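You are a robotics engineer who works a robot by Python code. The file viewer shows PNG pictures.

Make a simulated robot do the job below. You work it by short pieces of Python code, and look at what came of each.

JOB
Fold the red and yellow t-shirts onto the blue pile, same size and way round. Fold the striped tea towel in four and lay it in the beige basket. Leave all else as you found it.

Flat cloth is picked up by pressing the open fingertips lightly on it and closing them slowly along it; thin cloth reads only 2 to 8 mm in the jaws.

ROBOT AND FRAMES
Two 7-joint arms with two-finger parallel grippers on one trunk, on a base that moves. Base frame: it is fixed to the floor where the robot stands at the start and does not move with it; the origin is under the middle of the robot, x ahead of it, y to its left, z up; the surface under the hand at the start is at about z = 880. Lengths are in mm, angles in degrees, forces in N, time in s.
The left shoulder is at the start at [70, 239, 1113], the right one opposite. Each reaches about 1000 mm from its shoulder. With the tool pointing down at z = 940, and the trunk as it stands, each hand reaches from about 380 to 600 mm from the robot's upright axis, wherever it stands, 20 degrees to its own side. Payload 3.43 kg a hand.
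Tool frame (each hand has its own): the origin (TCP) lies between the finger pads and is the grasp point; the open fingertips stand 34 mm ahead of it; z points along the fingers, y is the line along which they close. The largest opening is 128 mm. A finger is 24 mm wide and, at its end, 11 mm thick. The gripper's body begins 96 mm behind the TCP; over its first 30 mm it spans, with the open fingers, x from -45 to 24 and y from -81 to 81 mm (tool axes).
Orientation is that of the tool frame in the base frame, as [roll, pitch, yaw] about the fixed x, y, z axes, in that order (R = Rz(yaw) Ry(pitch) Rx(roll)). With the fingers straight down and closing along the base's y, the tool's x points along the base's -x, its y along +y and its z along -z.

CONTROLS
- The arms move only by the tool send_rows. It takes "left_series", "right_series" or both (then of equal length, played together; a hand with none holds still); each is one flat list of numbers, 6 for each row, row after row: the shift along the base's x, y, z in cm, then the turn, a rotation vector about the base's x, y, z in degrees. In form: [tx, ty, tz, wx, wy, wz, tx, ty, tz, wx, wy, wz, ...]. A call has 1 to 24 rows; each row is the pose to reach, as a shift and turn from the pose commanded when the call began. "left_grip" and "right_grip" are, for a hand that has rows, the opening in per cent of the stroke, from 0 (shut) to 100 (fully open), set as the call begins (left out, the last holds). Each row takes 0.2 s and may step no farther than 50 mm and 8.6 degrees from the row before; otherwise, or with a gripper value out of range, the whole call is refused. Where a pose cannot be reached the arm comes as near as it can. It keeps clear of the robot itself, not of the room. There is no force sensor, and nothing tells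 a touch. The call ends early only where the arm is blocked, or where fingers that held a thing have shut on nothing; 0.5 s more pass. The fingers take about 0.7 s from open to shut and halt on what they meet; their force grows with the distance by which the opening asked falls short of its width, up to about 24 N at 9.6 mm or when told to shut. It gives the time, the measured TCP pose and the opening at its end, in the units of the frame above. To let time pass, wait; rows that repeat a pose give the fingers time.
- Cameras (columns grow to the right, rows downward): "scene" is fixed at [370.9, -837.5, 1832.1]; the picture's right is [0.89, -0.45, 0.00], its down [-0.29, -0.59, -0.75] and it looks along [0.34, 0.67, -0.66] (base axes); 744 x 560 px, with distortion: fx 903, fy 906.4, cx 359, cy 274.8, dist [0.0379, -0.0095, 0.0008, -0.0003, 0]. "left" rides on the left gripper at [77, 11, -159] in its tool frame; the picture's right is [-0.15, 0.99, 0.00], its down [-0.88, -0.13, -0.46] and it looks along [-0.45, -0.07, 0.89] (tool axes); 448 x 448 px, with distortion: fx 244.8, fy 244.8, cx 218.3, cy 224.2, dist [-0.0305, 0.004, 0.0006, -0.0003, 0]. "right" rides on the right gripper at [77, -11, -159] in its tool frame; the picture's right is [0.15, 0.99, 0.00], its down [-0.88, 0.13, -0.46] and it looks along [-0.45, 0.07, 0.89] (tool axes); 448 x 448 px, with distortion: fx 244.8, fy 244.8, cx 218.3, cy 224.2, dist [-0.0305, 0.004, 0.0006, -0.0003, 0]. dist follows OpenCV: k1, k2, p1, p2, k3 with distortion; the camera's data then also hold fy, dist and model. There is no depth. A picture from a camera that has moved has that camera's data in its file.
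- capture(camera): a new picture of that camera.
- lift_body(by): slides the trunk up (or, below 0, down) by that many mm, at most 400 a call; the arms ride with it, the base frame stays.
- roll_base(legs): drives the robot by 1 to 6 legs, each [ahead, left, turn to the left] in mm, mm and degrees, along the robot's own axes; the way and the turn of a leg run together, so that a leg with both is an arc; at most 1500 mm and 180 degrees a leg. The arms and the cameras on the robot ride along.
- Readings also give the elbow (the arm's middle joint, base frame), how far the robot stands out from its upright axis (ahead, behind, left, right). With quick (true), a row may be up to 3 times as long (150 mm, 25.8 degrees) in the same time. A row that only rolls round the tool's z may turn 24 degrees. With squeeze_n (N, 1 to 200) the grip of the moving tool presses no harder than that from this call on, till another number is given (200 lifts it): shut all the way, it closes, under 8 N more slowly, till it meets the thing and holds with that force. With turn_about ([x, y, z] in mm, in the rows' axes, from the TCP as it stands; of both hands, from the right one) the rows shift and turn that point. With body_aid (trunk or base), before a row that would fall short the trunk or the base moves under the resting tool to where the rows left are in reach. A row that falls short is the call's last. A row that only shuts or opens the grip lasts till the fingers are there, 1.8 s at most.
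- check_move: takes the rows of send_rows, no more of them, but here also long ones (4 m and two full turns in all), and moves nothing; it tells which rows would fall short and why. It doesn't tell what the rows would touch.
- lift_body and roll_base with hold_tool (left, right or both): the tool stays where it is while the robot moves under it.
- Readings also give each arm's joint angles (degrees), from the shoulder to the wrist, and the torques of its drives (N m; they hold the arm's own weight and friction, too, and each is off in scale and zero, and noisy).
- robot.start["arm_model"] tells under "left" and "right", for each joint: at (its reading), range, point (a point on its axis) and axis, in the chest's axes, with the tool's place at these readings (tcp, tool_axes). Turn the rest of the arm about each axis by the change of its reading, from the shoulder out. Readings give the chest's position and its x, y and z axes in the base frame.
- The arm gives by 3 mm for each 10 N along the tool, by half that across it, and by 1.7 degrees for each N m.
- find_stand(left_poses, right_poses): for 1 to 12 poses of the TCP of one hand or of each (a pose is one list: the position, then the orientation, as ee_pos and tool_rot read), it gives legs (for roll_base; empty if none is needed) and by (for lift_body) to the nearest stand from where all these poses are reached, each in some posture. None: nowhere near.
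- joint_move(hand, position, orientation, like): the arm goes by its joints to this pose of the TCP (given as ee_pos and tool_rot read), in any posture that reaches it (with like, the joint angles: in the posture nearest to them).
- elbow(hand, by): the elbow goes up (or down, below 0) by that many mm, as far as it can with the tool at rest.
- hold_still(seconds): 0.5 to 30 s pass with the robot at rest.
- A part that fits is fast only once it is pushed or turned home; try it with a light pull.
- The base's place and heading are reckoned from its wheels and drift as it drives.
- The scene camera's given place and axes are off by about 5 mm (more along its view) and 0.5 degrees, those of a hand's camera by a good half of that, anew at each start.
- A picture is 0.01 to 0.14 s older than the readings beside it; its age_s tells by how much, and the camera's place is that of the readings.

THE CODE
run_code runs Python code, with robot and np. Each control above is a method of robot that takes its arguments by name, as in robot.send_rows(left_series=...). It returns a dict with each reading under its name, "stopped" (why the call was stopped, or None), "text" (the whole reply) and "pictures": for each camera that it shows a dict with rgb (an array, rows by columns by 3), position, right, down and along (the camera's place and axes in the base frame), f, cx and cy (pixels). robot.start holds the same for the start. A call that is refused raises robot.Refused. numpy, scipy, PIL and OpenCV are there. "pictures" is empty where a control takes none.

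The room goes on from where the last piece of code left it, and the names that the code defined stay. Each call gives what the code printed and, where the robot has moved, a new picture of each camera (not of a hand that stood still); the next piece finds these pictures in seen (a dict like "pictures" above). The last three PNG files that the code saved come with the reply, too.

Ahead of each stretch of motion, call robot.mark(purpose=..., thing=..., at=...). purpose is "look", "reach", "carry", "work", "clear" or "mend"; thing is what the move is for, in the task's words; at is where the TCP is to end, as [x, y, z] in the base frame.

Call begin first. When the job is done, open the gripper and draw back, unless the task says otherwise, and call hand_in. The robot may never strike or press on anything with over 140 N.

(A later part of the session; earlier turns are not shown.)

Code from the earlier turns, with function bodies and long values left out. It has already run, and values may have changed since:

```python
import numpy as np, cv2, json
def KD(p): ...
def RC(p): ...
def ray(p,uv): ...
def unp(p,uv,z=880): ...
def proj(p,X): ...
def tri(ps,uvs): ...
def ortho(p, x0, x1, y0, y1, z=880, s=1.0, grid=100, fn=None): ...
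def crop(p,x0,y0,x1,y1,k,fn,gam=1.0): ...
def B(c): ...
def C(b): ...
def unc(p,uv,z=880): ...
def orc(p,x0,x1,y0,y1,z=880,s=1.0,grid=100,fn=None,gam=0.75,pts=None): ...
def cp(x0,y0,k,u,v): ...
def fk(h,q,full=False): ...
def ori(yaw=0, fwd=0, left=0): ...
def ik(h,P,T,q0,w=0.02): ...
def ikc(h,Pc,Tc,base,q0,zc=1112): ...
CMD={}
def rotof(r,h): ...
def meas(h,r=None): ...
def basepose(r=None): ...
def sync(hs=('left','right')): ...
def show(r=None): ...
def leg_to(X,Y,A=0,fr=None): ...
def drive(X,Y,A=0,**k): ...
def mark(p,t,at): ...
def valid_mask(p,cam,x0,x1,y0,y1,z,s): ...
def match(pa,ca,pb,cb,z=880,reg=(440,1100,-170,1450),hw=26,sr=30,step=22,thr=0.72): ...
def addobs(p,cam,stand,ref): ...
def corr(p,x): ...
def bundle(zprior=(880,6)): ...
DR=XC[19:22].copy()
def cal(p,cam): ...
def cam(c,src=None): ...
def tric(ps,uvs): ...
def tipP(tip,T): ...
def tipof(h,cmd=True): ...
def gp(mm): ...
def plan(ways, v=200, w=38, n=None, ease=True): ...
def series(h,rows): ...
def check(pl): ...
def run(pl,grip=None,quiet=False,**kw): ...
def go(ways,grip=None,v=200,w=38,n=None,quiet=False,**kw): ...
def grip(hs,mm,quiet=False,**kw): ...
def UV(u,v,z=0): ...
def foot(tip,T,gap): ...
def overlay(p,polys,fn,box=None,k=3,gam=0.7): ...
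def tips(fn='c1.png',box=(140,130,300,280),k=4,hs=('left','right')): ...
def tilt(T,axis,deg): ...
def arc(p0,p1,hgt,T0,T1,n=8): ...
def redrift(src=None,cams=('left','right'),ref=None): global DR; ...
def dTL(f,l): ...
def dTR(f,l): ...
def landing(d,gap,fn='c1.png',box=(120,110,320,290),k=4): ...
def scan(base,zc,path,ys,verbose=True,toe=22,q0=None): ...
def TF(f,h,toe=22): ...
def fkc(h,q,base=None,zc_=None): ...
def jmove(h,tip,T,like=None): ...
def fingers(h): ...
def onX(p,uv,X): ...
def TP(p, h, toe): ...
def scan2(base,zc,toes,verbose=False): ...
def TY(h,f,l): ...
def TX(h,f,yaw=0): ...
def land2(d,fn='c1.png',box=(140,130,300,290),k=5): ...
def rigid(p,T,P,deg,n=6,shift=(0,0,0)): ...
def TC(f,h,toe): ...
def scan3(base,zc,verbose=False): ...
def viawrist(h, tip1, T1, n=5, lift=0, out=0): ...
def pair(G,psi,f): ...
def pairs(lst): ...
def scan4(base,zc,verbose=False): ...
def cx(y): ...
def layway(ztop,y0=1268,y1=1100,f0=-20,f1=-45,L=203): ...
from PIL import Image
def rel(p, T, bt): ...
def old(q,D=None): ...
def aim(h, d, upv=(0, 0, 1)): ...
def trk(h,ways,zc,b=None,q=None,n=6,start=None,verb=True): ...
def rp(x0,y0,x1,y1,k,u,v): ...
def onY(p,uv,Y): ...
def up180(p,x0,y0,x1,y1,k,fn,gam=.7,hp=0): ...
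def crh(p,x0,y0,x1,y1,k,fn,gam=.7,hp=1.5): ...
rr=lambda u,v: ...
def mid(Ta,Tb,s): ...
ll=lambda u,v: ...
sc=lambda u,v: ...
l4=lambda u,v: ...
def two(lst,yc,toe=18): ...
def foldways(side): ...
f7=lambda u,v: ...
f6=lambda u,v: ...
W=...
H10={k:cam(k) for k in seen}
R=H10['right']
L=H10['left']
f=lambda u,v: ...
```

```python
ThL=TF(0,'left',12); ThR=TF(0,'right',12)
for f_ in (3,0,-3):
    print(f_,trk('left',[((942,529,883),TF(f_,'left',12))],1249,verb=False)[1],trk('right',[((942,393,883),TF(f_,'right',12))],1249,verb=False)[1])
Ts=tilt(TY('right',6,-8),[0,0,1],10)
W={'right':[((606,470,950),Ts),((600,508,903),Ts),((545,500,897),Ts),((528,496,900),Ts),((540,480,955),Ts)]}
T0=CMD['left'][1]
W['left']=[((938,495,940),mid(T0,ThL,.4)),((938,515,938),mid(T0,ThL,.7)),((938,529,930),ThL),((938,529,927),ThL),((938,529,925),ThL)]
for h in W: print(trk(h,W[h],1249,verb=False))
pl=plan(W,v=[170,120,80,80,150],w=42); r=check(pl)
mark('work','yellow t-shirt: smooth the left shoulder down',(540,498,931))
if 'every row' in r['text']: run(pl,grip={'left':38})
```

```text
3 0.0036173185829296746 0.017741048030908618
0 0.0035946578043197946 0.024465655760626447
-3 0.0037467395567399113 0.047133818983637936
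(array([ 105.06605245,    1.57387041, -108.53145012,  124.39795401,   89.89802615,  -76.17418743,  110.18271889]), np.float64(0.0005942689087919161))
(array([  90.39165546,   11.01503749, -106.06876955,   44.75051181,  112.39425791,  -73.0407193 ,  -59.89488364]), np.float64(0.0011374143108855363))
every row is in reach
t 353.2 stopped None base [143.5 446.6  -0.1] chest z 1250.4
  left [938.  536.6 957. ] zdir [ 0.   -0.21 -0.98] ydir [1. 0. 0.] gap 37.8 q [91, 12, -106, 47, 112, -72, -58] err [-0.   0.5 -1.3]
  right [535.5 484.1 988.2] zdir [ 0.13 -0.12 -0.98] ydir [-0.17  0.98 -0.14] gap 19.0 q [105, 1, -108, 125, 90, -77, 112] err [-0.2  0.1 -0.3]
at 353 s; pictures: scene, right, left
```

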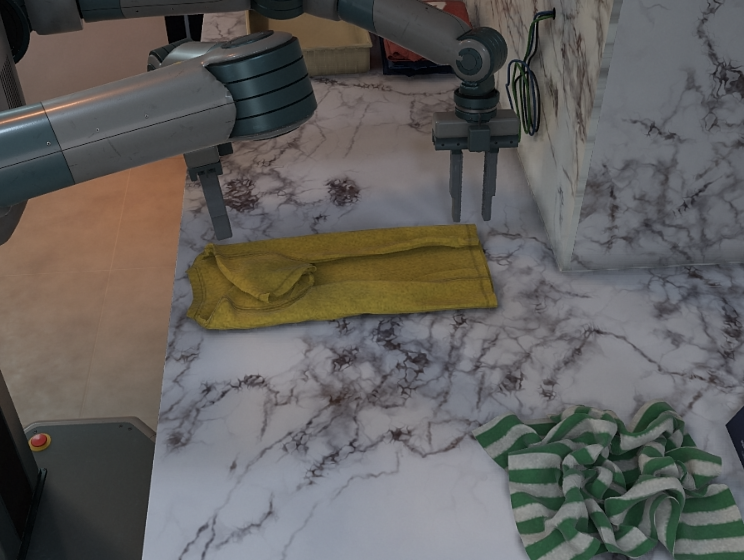

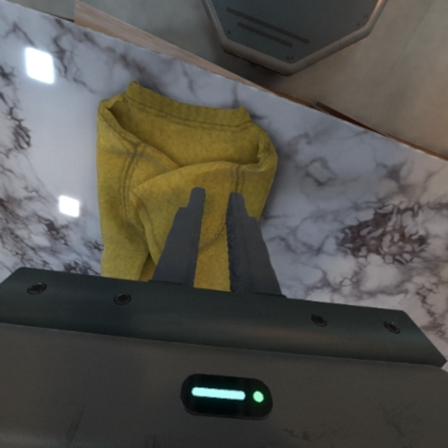

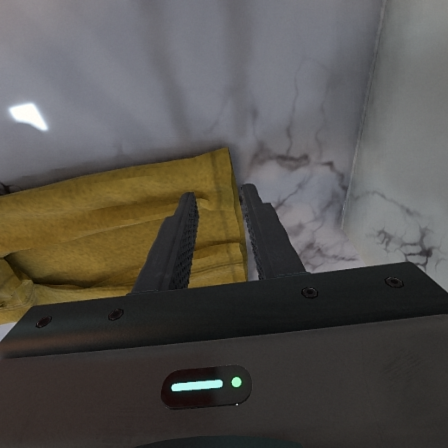

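```python
up180(seen['right'],60,40,340,290,4,'c1.png',.6,hp=1.2)
crh(seen['scene'],170,170,530,380,4,'c2.png',hp=1.0)
```

```text
at 353 s; pictures: c1.png, c2.png
```

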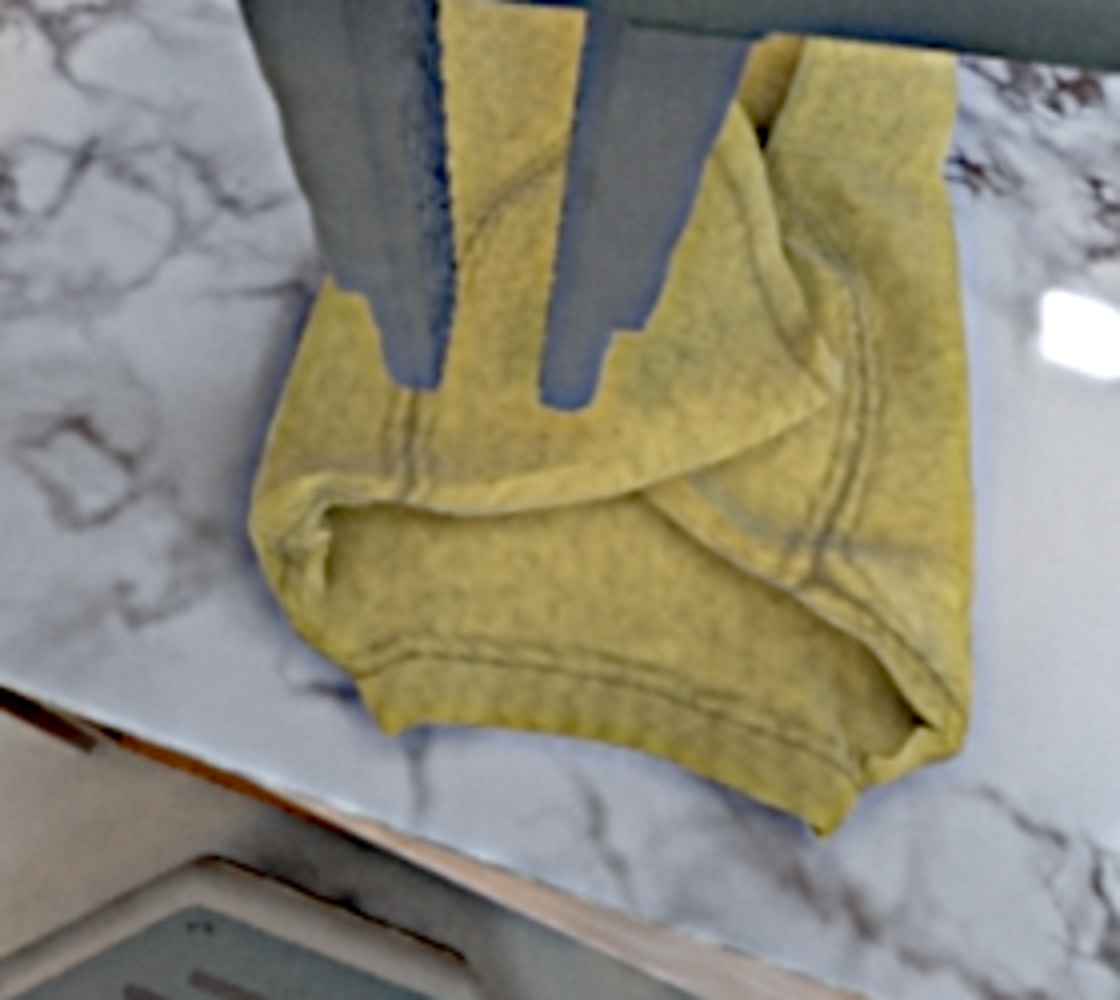

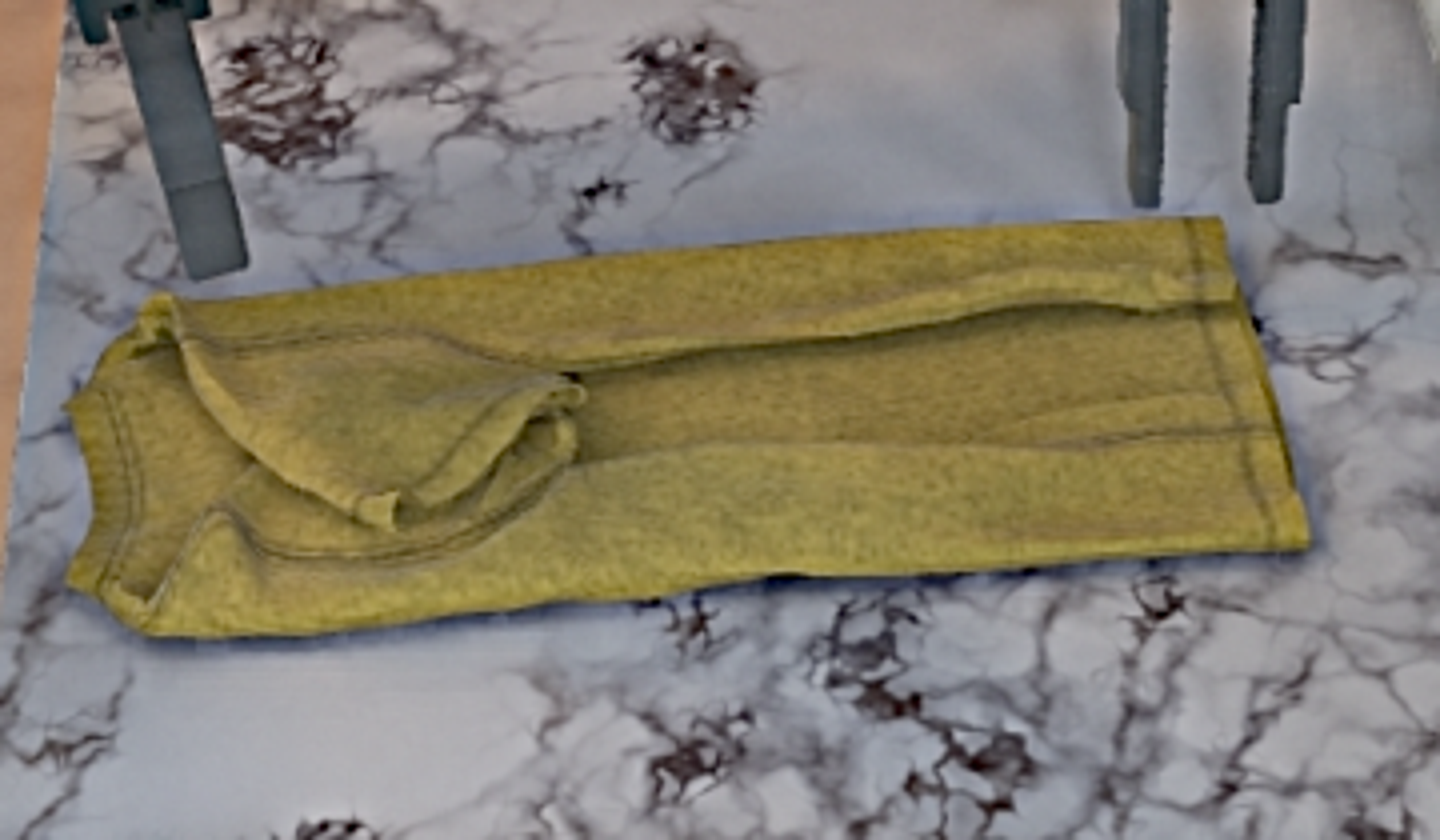

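```python
S=cam('scene'); orc(S,440,1000,300,620,z=886,s=2,gam=.7,grid=50,fn='c1.png'); H11={k:cam(k) for k in seen}
T0=CMD['right'][1]
W={'right':[((760,390,985),mid(T0,ThR,.55)),((934,394,925),ThR)]}
print(trk('right',W['right'],1250,verb=False))
pl=plan(W,v=220,w=42); r=check(pl)
mark('reach','yellow t-shirt hem',(934,387,916))
if 'every row' in r['text']: run(pl,grip=38)
```

```text
(array([ 87.84520671,   8.82994837, -98.83088372,  44.03004454, 105.4410373 , -75.55006907, -57.05966213]), np.float64(0.01029517942336938))
every row is in reach
t 356.7 stopped None base [143.5 446.7  -0.1] chest z 1249.4
  left [937.8 535.9 957.4] zdir [ 0.   -0.21 -0.98] ydir [1. 0. 0.] gap 37.8 q [91, 12, -106, 48, 112, -72, -58] err [-0.2 -0.2 -0.9]
  right [934.3 387.4 957.9] zdir [ 0.    0.21 -0.98] ydir [-1.    0.01  0.  ] gap 38.0 q [88, 10, -98, 47, 104, -75, -55] err [ 0.3  0.4 -0.4]
at 357 s; pictures: scene, right, c1.png
```

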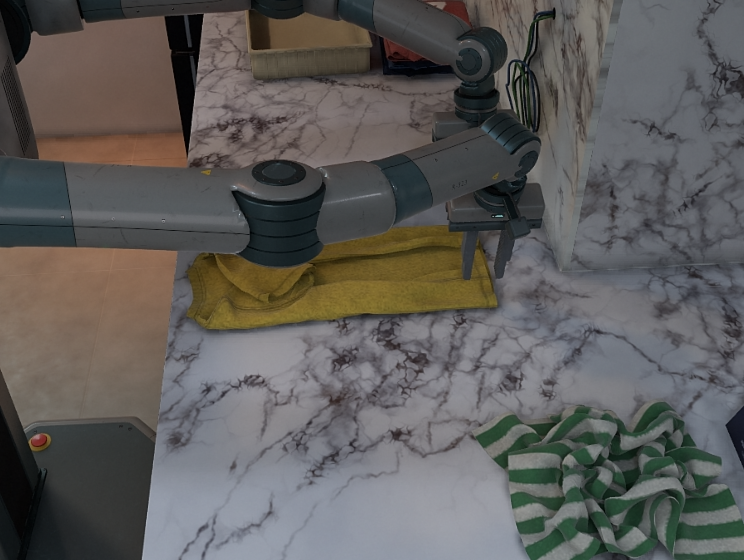

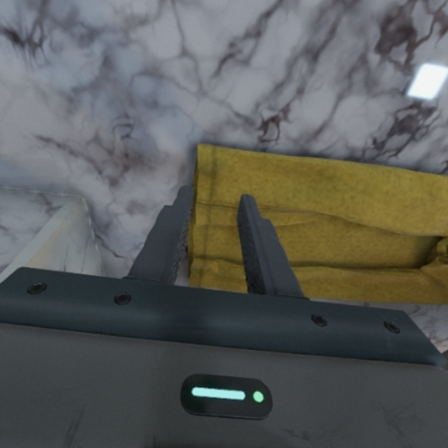

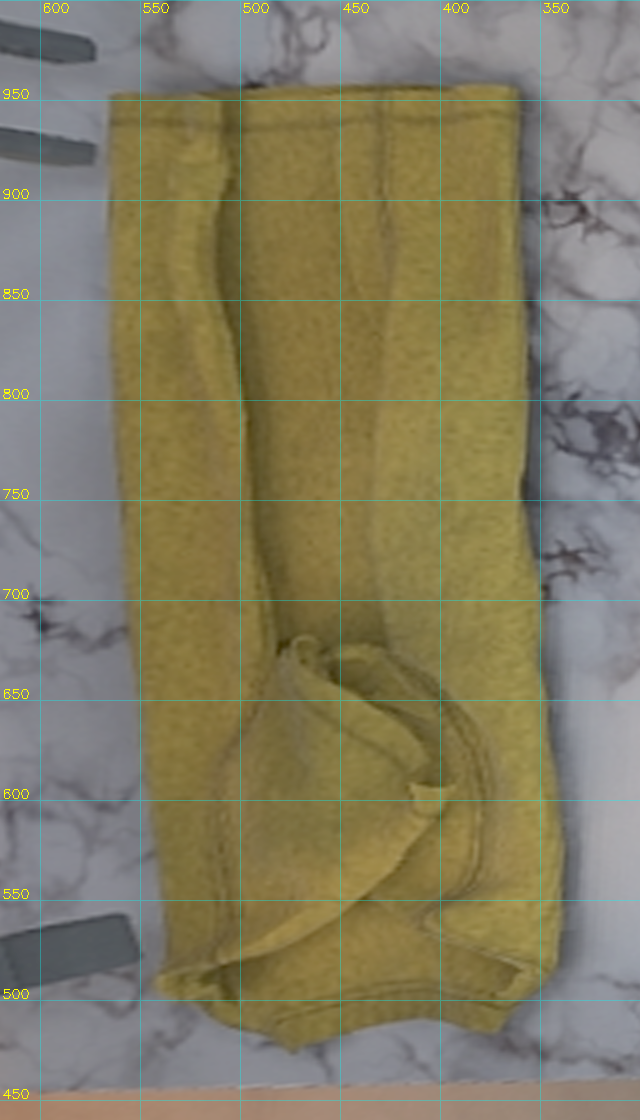

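```python
a=orc(cam('left',{'left':robot.capture(camera='left')['pictures']['left']}),880,990,470,600,z=884,s=5,gam=.6,grid=10); b=orc(cam('right'),880,990,330,460,z=884,s=5,gam=.6,grid=10)
Image.fromarray(np.hstack([a,b])).save('c2.png')
```

```text
at 357 s; pictures: c2.png
```

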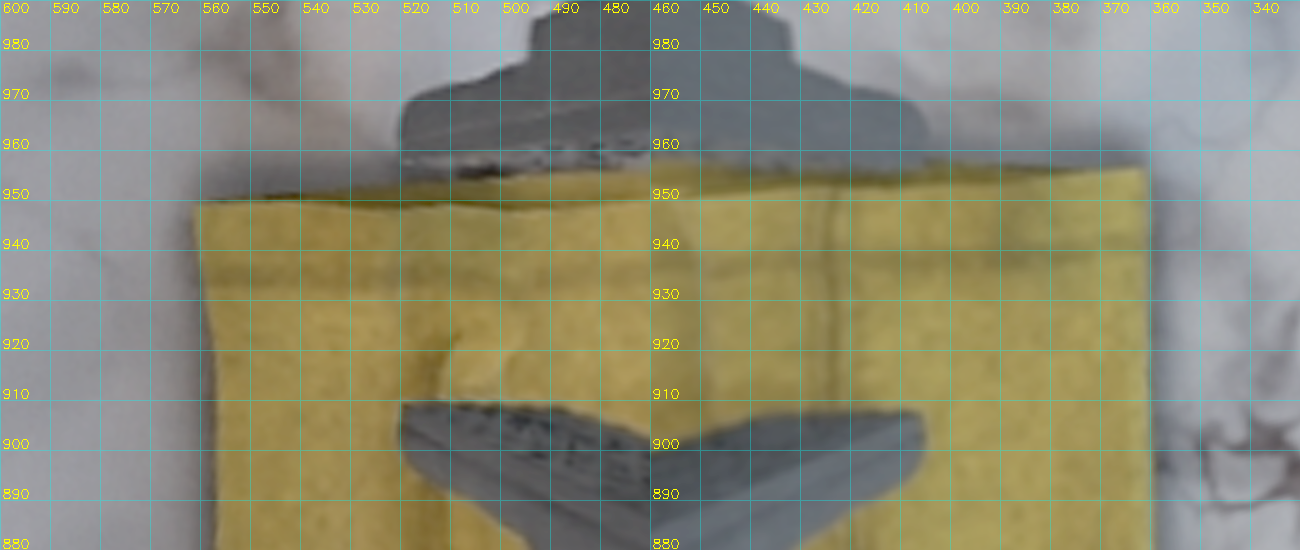

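```python
ThL=TF(-4.5,'left',10); ThR=TF(-4.5,'right',10)
tl=np.array([937,530,884.]); tr=np.array([941,393,884.])
pl=plan({'left':[(tl+[0,0,16],ThL),(tl,ThL)],'right':[(tr+[0,0,16],ThR),(tr,ThR)]},v=70); r=check(pl)
if 'every row' in r['text']:
    run(pl); grip(['left','right'],0,squeeze_n=16)
```

```text
every row is in reach
t 357.8 stopped None base [143.5 446.7  -0.1] chest z 1249.5
  left [940.2 536.1 917.7] zdir [-0.08 -0.17 -0.98] ydir [ 1.    0.01 -0.08] gap 37.8 q [86, 5, -105, 32, 112, -78, -66] err [0.5 0.2 0.3]
  right [945.7 388.1 917.6] zdir [-0.07  0.18 -0.98] ydir [-1.    0.01  0.08] gap 38.0 q [84, -1, -97, 22, 105, -82, -68] err [2.1 1.  0.2]
t 360.0 stopped None base [143.5 446.6  -0.1] chest z 1249.4
  left [940.2 535.4 918.6] zdir [-0.08 -0.18 -0.98] ydir [ 1.    0.   -0.08] gap 4.3 q [86, 5, -104, 32, 112, -78, -66] err [ 0.6 -0.5  1.2]
  right [946.5 388.4 918.5] zdir [-0.08  0.18 -0.98] ydir [-1.    0.01  0.08] gap 4.2 q [84, -2, -97, 18, 105, -82, -70] err [2.8 1.3 1.1]
at 360 s; pictures: scene, right, left
```

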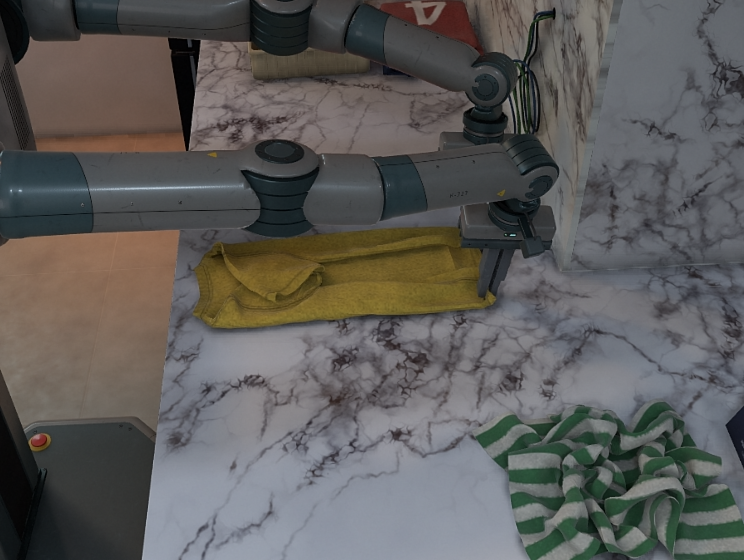

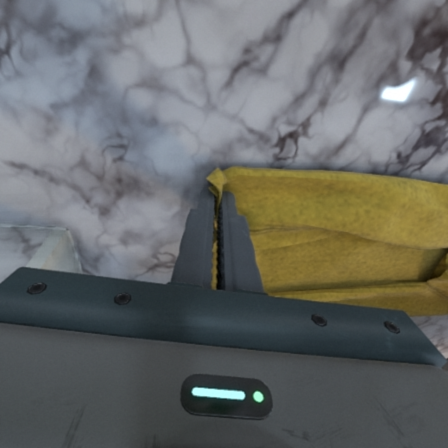

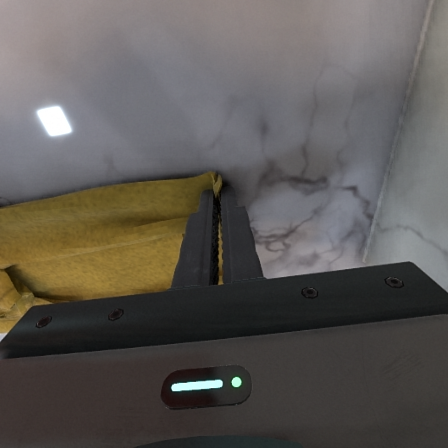

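```python
tips(box=(140,110,300,260),k=5)
orc(cam('scene'),440,1000,300,620,z=886,s=2,gam=.7,grid=50,fn='c2.png')
```

```text
at 360 s; pictures: c1.png, c2.png
```

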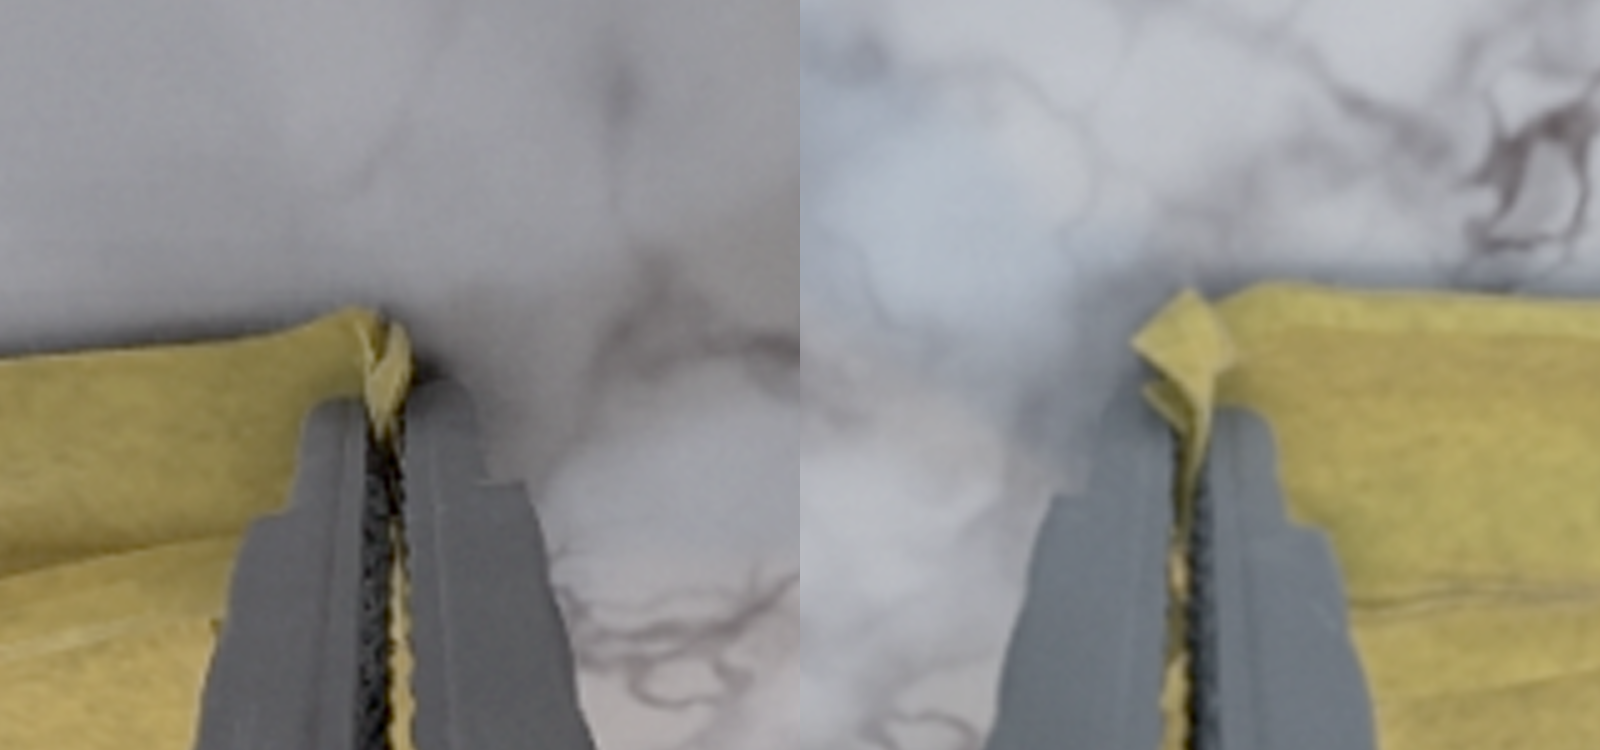

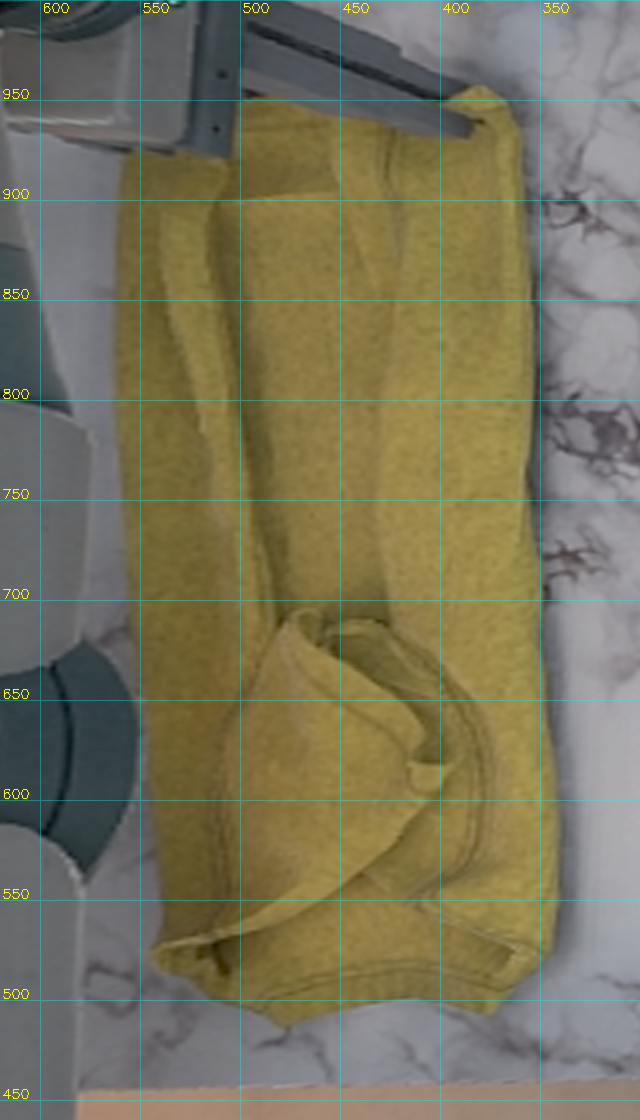

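```python
def hem(x,z,f,yc,dx=0,toe=10): return {'left':(np.array([x-dx/2,yc+68.5,z]),TF(f,'left',toe)),'right':(np.array([x+dx/2,yc-68.5,z]),TF(f,'right',toe))}
def hems(l): 
    ps=[hem(*a) for a in l]; return {h:[p[h] for p in ps] for h in('left','right')}
mark('work','yellow t-shirt: fold the hem up to the collar',(530,441,930))
go(hems([(932,915,-2,461.5,4),(895,975,2,460,2),(820,1018,8,456,0)]),v=[110,170,180],grip=0,squeeze_n=200)
qa=robot.capture(camera='scene')['pictures']['scene']; crop(qa,170,120,560,380,3.5,'c1.png',.75)
```

```text
t 362.7 stopped None base [143.5 446.7  -0.1] chest z 1249.4
  left [ 815.4  530.5 1049.7] zdir [ 0.14 -0.17 -0.98] ydir [0.99 0.01 0.14] gap 3.9 q [107, 26, -110, 93, 101, -64, -27] err [ 0.1  0.1 -1.5]
  right [ 816.   381.7 1050.1] zdir [ 0.14  0.18 -0.97] ydir [-0.99  0.   -0.14] gap 4.1 q [102, 26, -102, 92, 97, -69, -25] err [ 0.7  0.1 -1.1]
at 363 s; pictures: scene, right, left, c1.png
```

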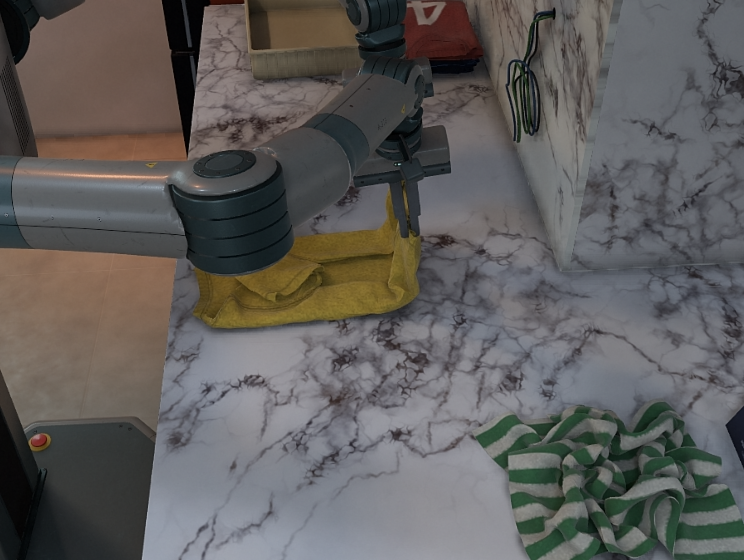

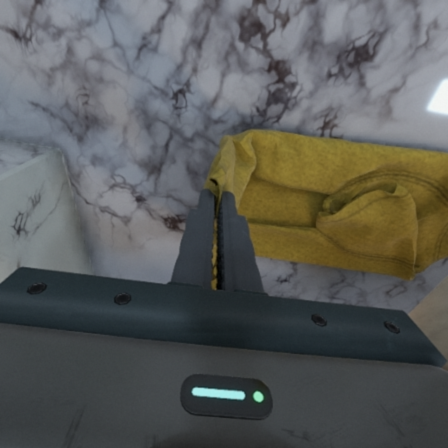

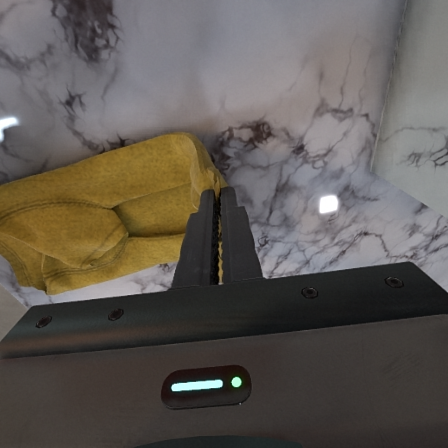

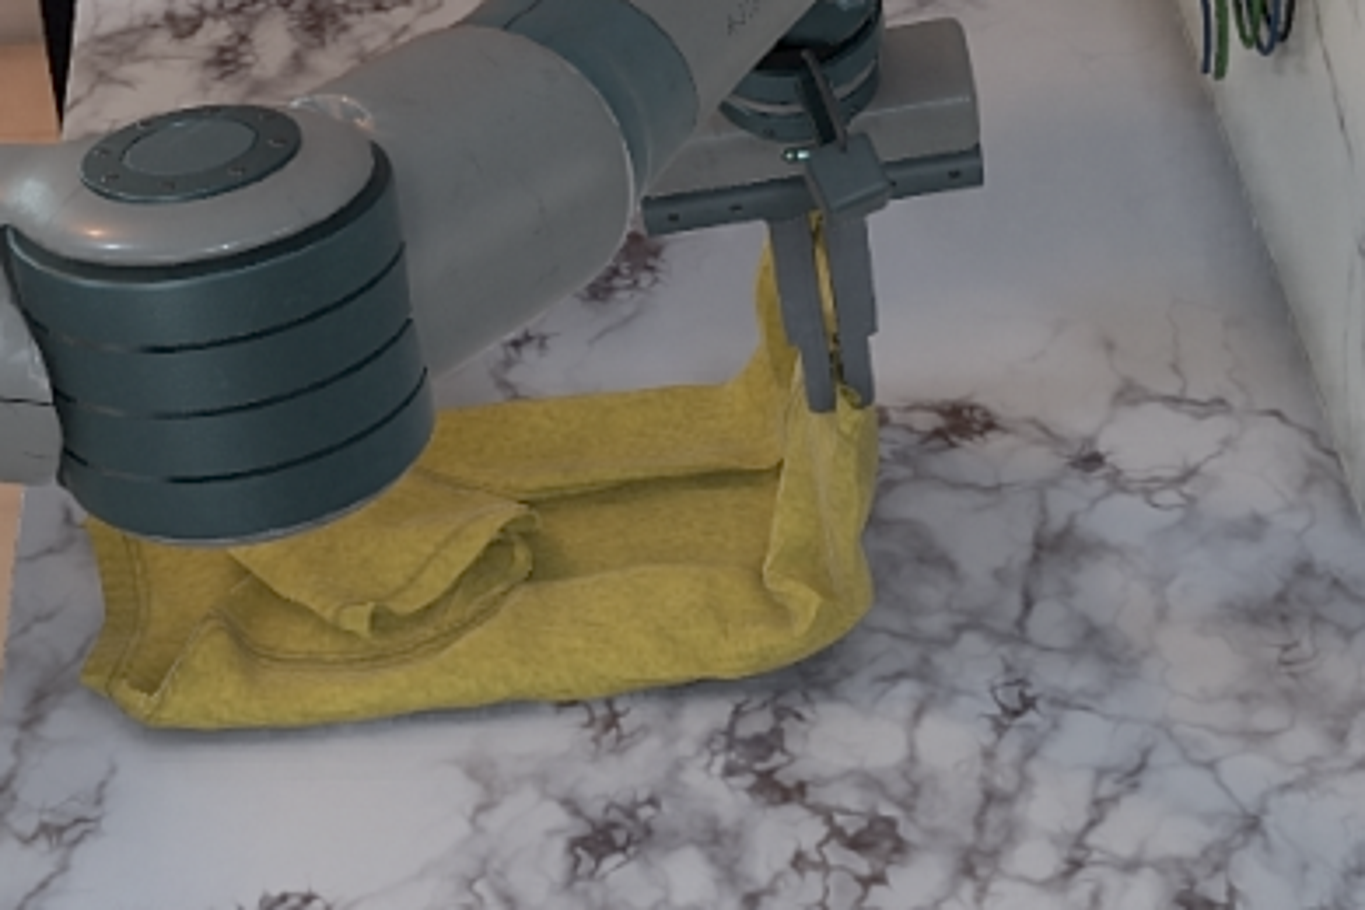

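```python
drive(-8,442,0)
print(tipof('left'),tipof('right'))
W=hems([(610,985,20,446,-4),(566,940,30,443,-6),(548,908,34,441,-8)])
for h in W: print(trk(h,W[h],1250,verb=False))
pl=plan(W,v=[150,140,90],w=34); r=check(pl)
if 'every row' in r['text']: run(pl)
```

```text
t 364.8 stopped None base [ -5.4 446.   -0.2] chest z 1249.4
  left [ 666.3  526.2 1048.8] zdir [ 0.14 -0.17 -0.98] ydir [0.99 0.   0.14] gap 3.9 q [106, 26, -110, 93, 101, -64, -27] err [0. 0. 0.]
  right [ 666.7  376.9 1049.6] zdir [ 0.14  0.18 -0.97] ydir [-0.99  0.01 -0.14] gap 4.1 q [102, 26, -102, 92, 97, -70, -25] err [0. 0. 0.]
[ 670.95314477  520.30195967 1015.63224146] [ 671.36800287  382.99682022 1016.47118419]
(array([  93.96262861,   28.16078083, -118.64668724,  131.77686729,   36.76712664,  -71.2472609 ,   26.43242673]), np.float64(0.0021890838883196367))
(array([  88.62374687,   31.62247608, -112.69863224,  133.40458087,   36.14881059,  -75.08885269,   21.26325454]), np.float64(0.0018183692611504095))
every row is in reach
t 366.8 stopped None base [ -5.3 446.   -0.2] chest z 1248.8
  left [531.5 515.1 937.2] zdir [ 0.55 -0.17 -0.82] ydir [ 0.83 -0.    0.56] gap 3.9 q [96, 28, -120, 133, 37, -70, 28] err [-1.8 -0.3  1.4]
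  right [524.  367.  936.9] zdir [ 0.55  0.18 -0.82] ydir [-0.83  0.   -0.56] gap 4.1 q [91, 31, -114, 134, 36, -75, 23] err [-1.3  0.4  1.1]
at 367 s; pictures: scene, right, left
```

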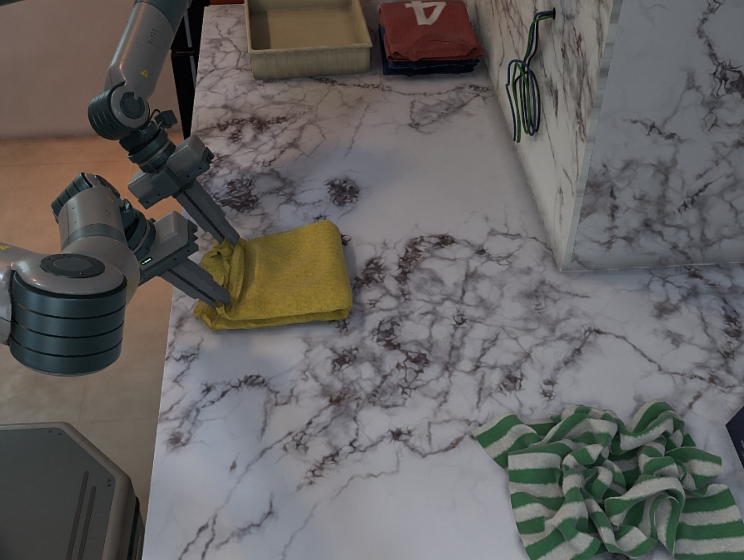

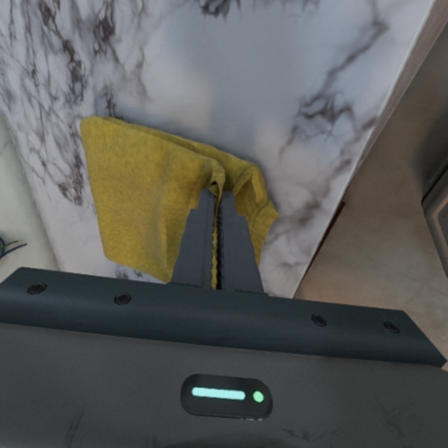

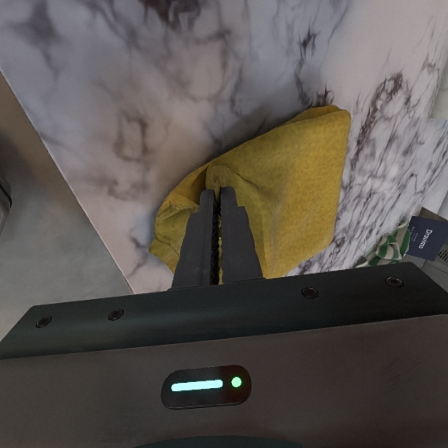

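```python
redrift()
orc(cam('scene'),440,820,300,620,z=888,s=3,gam=.7,grid=50,fn='c1.png')
a=orc(cam('left'),450,800,440,620,z=888,s=3,gam=.6,grid=20); b=orc(cam('right'),450,800,280,440,z=888,s=3,gam=.6,grid=20)
Image.fromarray(np.hstack([a,b])).save('c2.png')
```

```text
n 334 extra drift [ 7.08 -2.6   0.04] median [ 6. -1.]
DR [  6.77 -20.42  -1.67]
at 367 s; pictures: c1.png, c2.png
```

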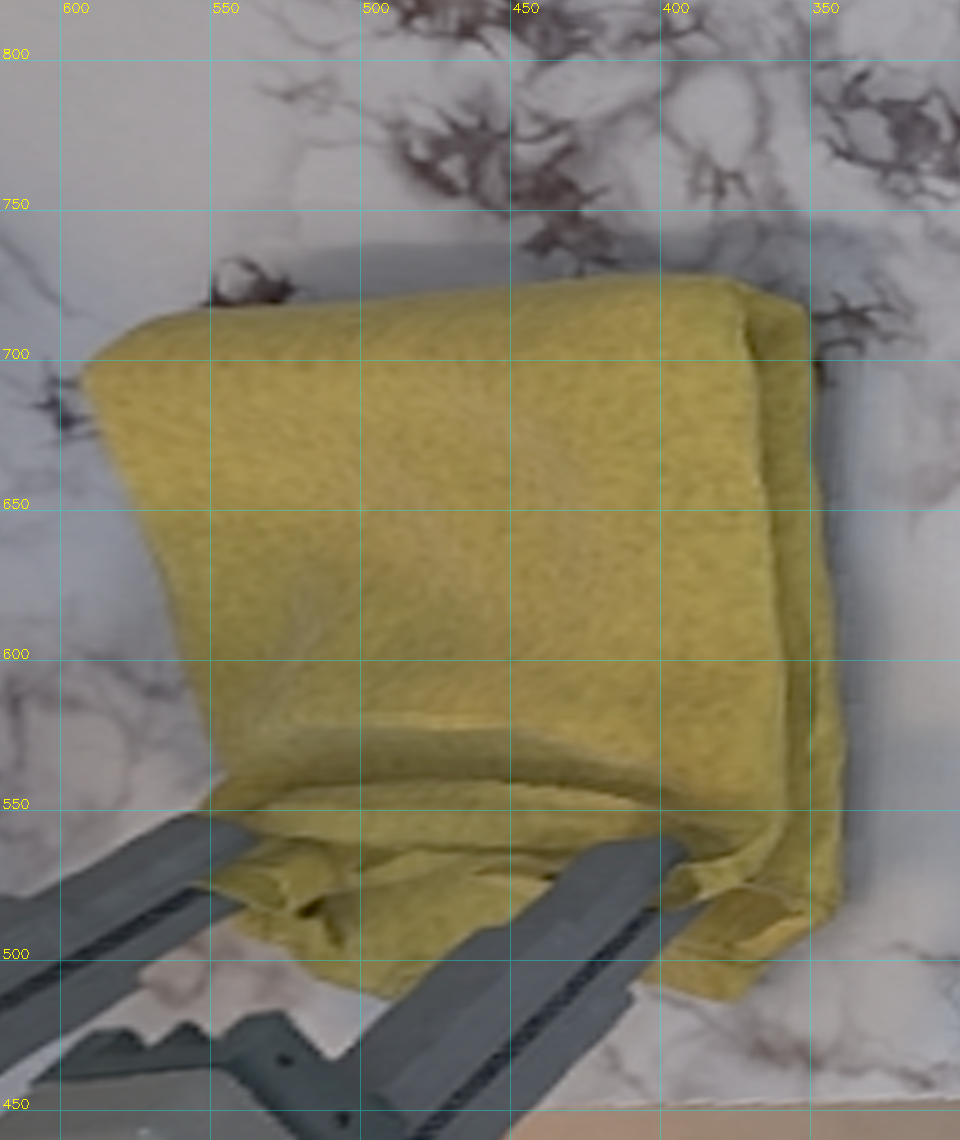

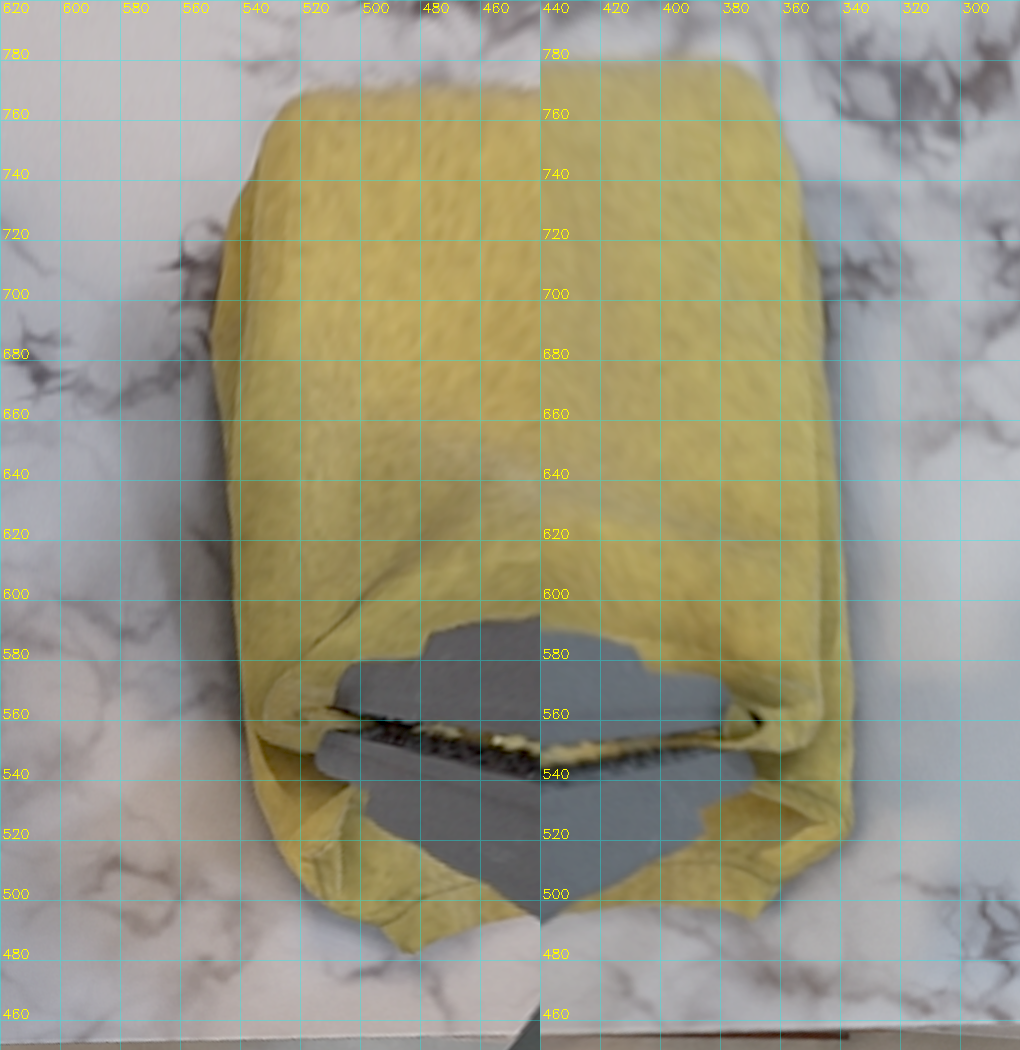

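```python
DR=DR-np.array([6,0,0])
crh(seen['scene'],180,205,370,345,7,'c1.png',hp=1.2)
Image.fromarray(np.hstack([overlay(cam(h),[],None,(140,120,300,280),5,0.55) for h in ('left','right')])).save('c2.png')
```

```text
at 367 s; pictures: c1.png, c2.png
```

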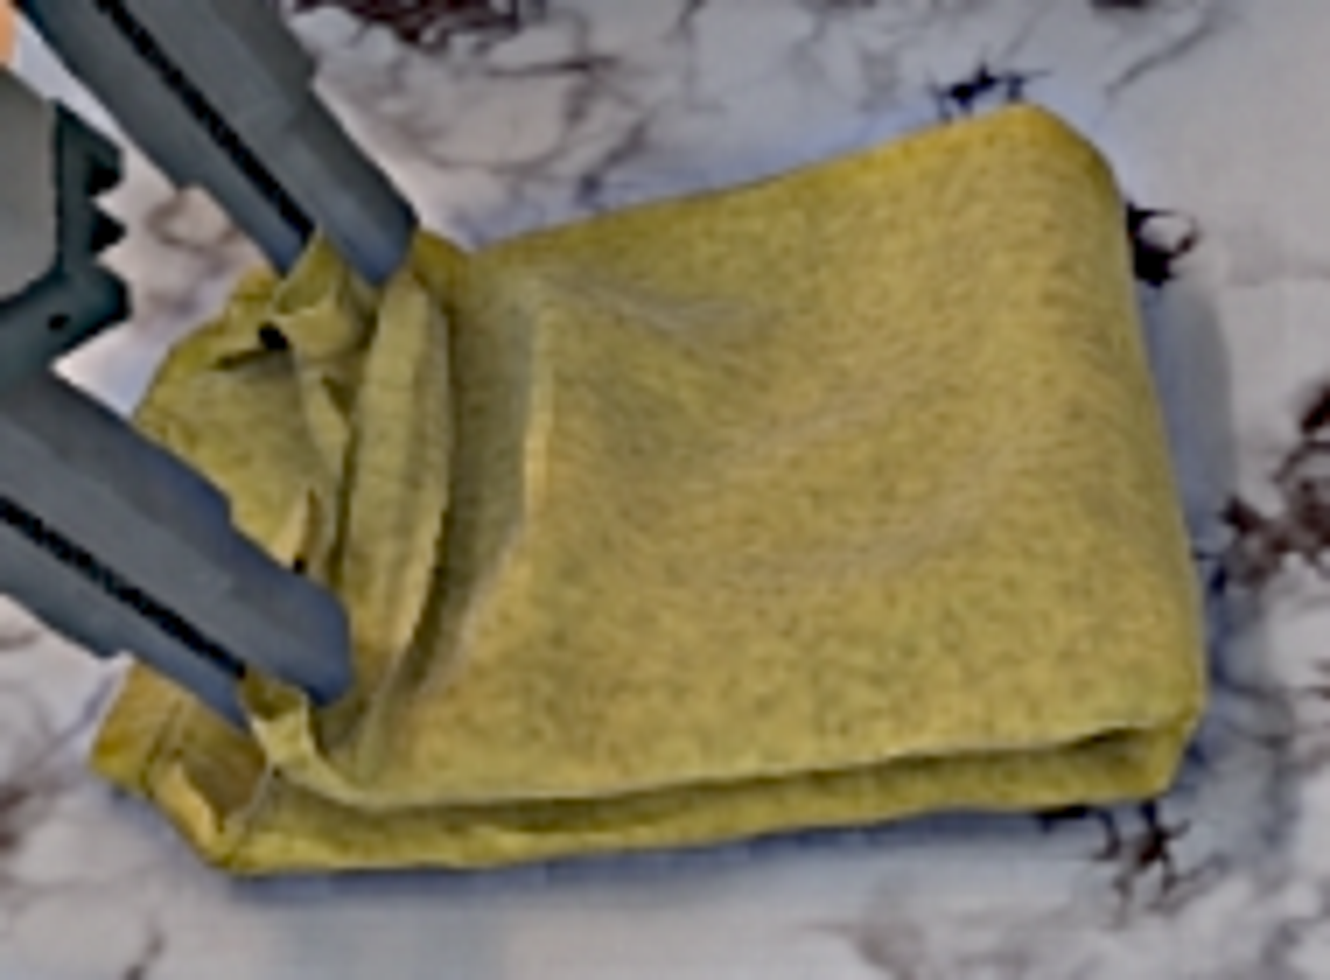

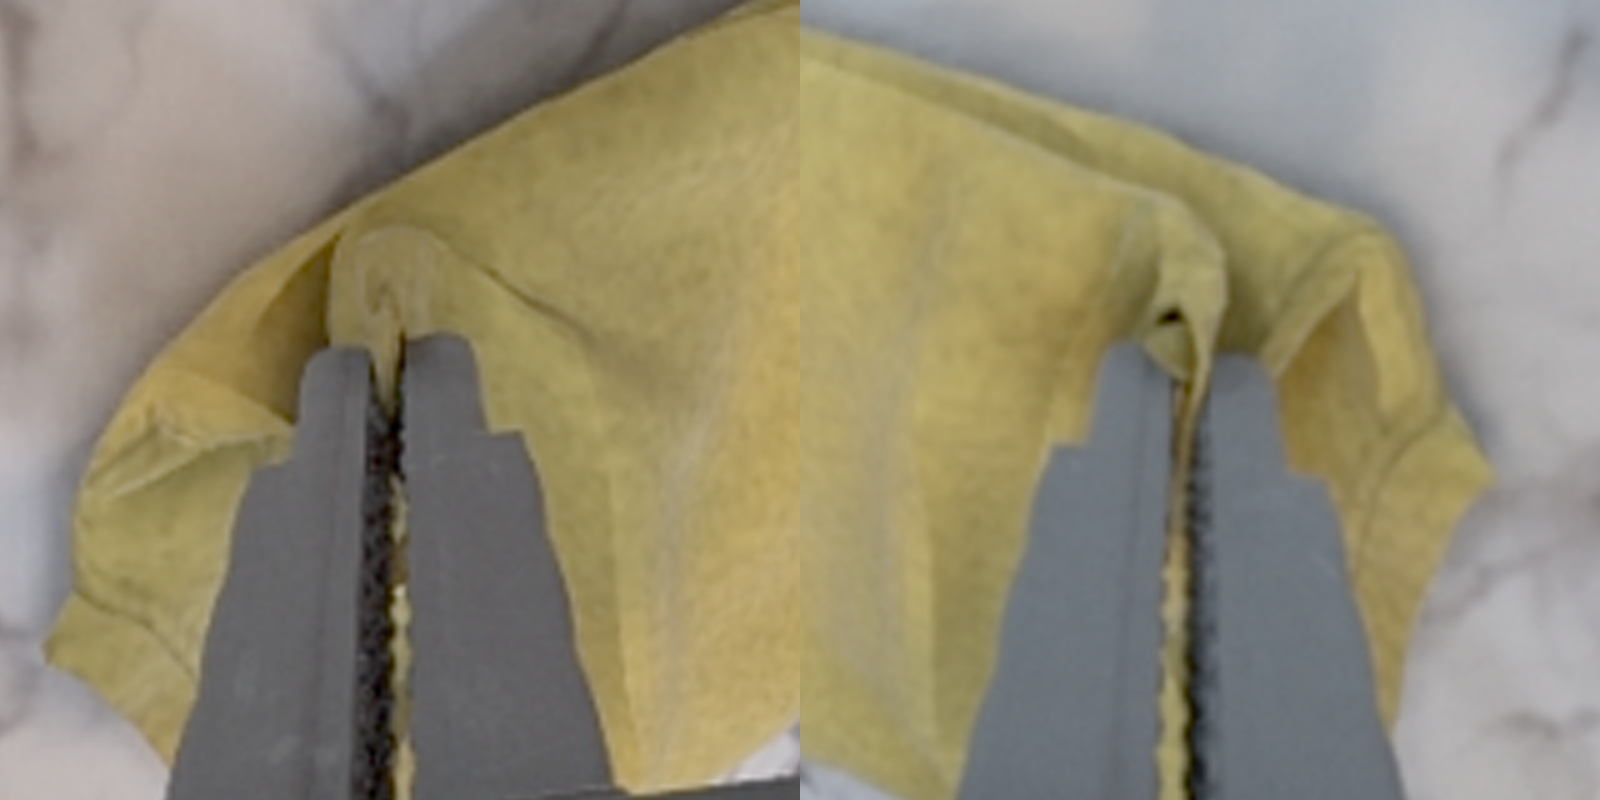

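```python
W=hems([(549,909,32,441,-8),(505,901,10,441,-8),(497,915,8,441,-8),(505,975,8,441,-8)])
for h in W: print(trk(h,W[h],1250,verb=False))
pl=plan(W,v=[12,80,100,150],w=34); r=check(pl)
mark('clear','yellow t-shirt hem',(500,441,1005))
if 'every row' in r['text']: run(pl,grip=20)
```

```text
(array([ 107.41944145,   29.8336118 , -114.05423519,  123.69684511,   85.74210354,  -59.50451437,    3.20402253]), np.float64(0.0019214610489683734))
(array([ 101.84859824,   33.00264759, -107.06122203,  125.40807724,   83.62518483,  -65.87891977,    2.59816268]), np.float64(0.001573099452353049))
every row is in reach
t 369.0 stopped None base [ -5.3 446.   -0.2] chest z 1249.9
  left [ 503.3  514.7 1009.3] zdir [ 0.14 -0.17 -0.98] ydir [ 0.99 -0.    0.14] gap 19.9 q [110, 30, -116, 124, 86, -58, 4] err [-1.  -0.7  1.1]
  right [ 495.4  366.1 1008.8] zdir [ 0.14  0.17 -0.97] ydir [-0.99  0.   -0.14] gap 20.1 q [103, 33, -107, 126, 83, -66, 4] err [-1.  -0.5  0.6]
at 369 s; pictures: scene, right, left
```

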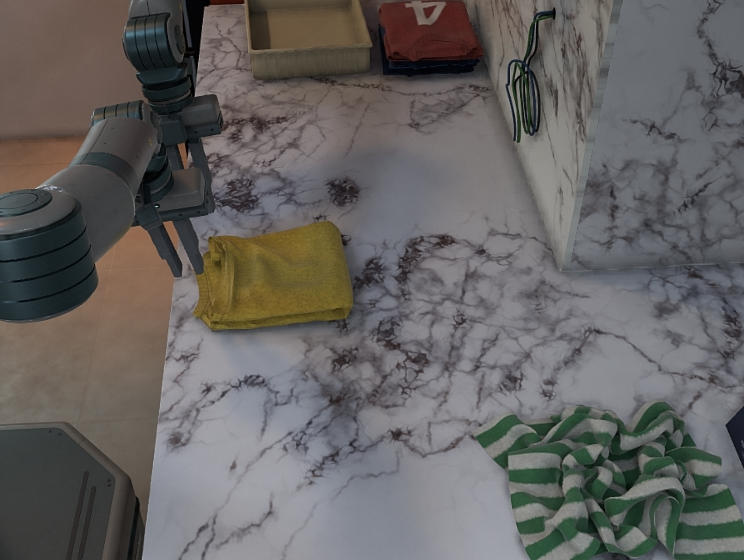

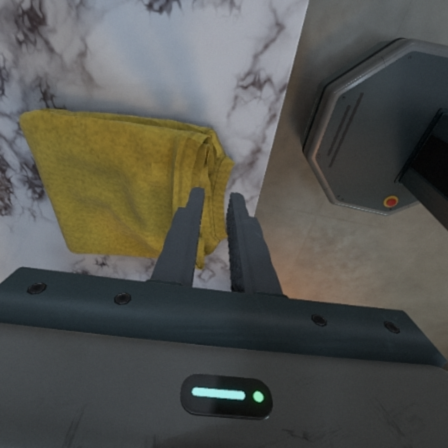

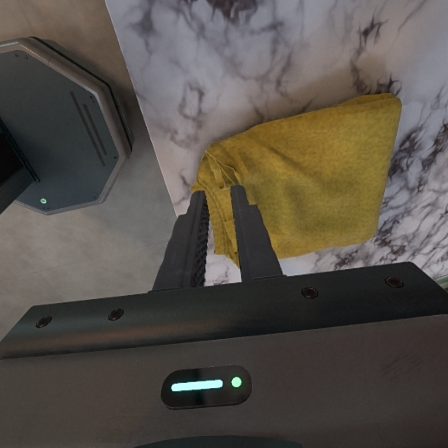

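```python
crh(seen['scene'],170,195,370,345,6.5,'c1.png',hp=1.2)
a=orc(cam('left'),440,780,440,600,z=892,s=3,gam=.6,grid=50); b=orc(cam('right'),440,780,290,440,z=892,s=3,gam=.6,grid=50)
Image.fromarray(np.hstack([a,b])).save('c2.png')
```

```text
at 369 s; pictures: c1.png, c2.png
```

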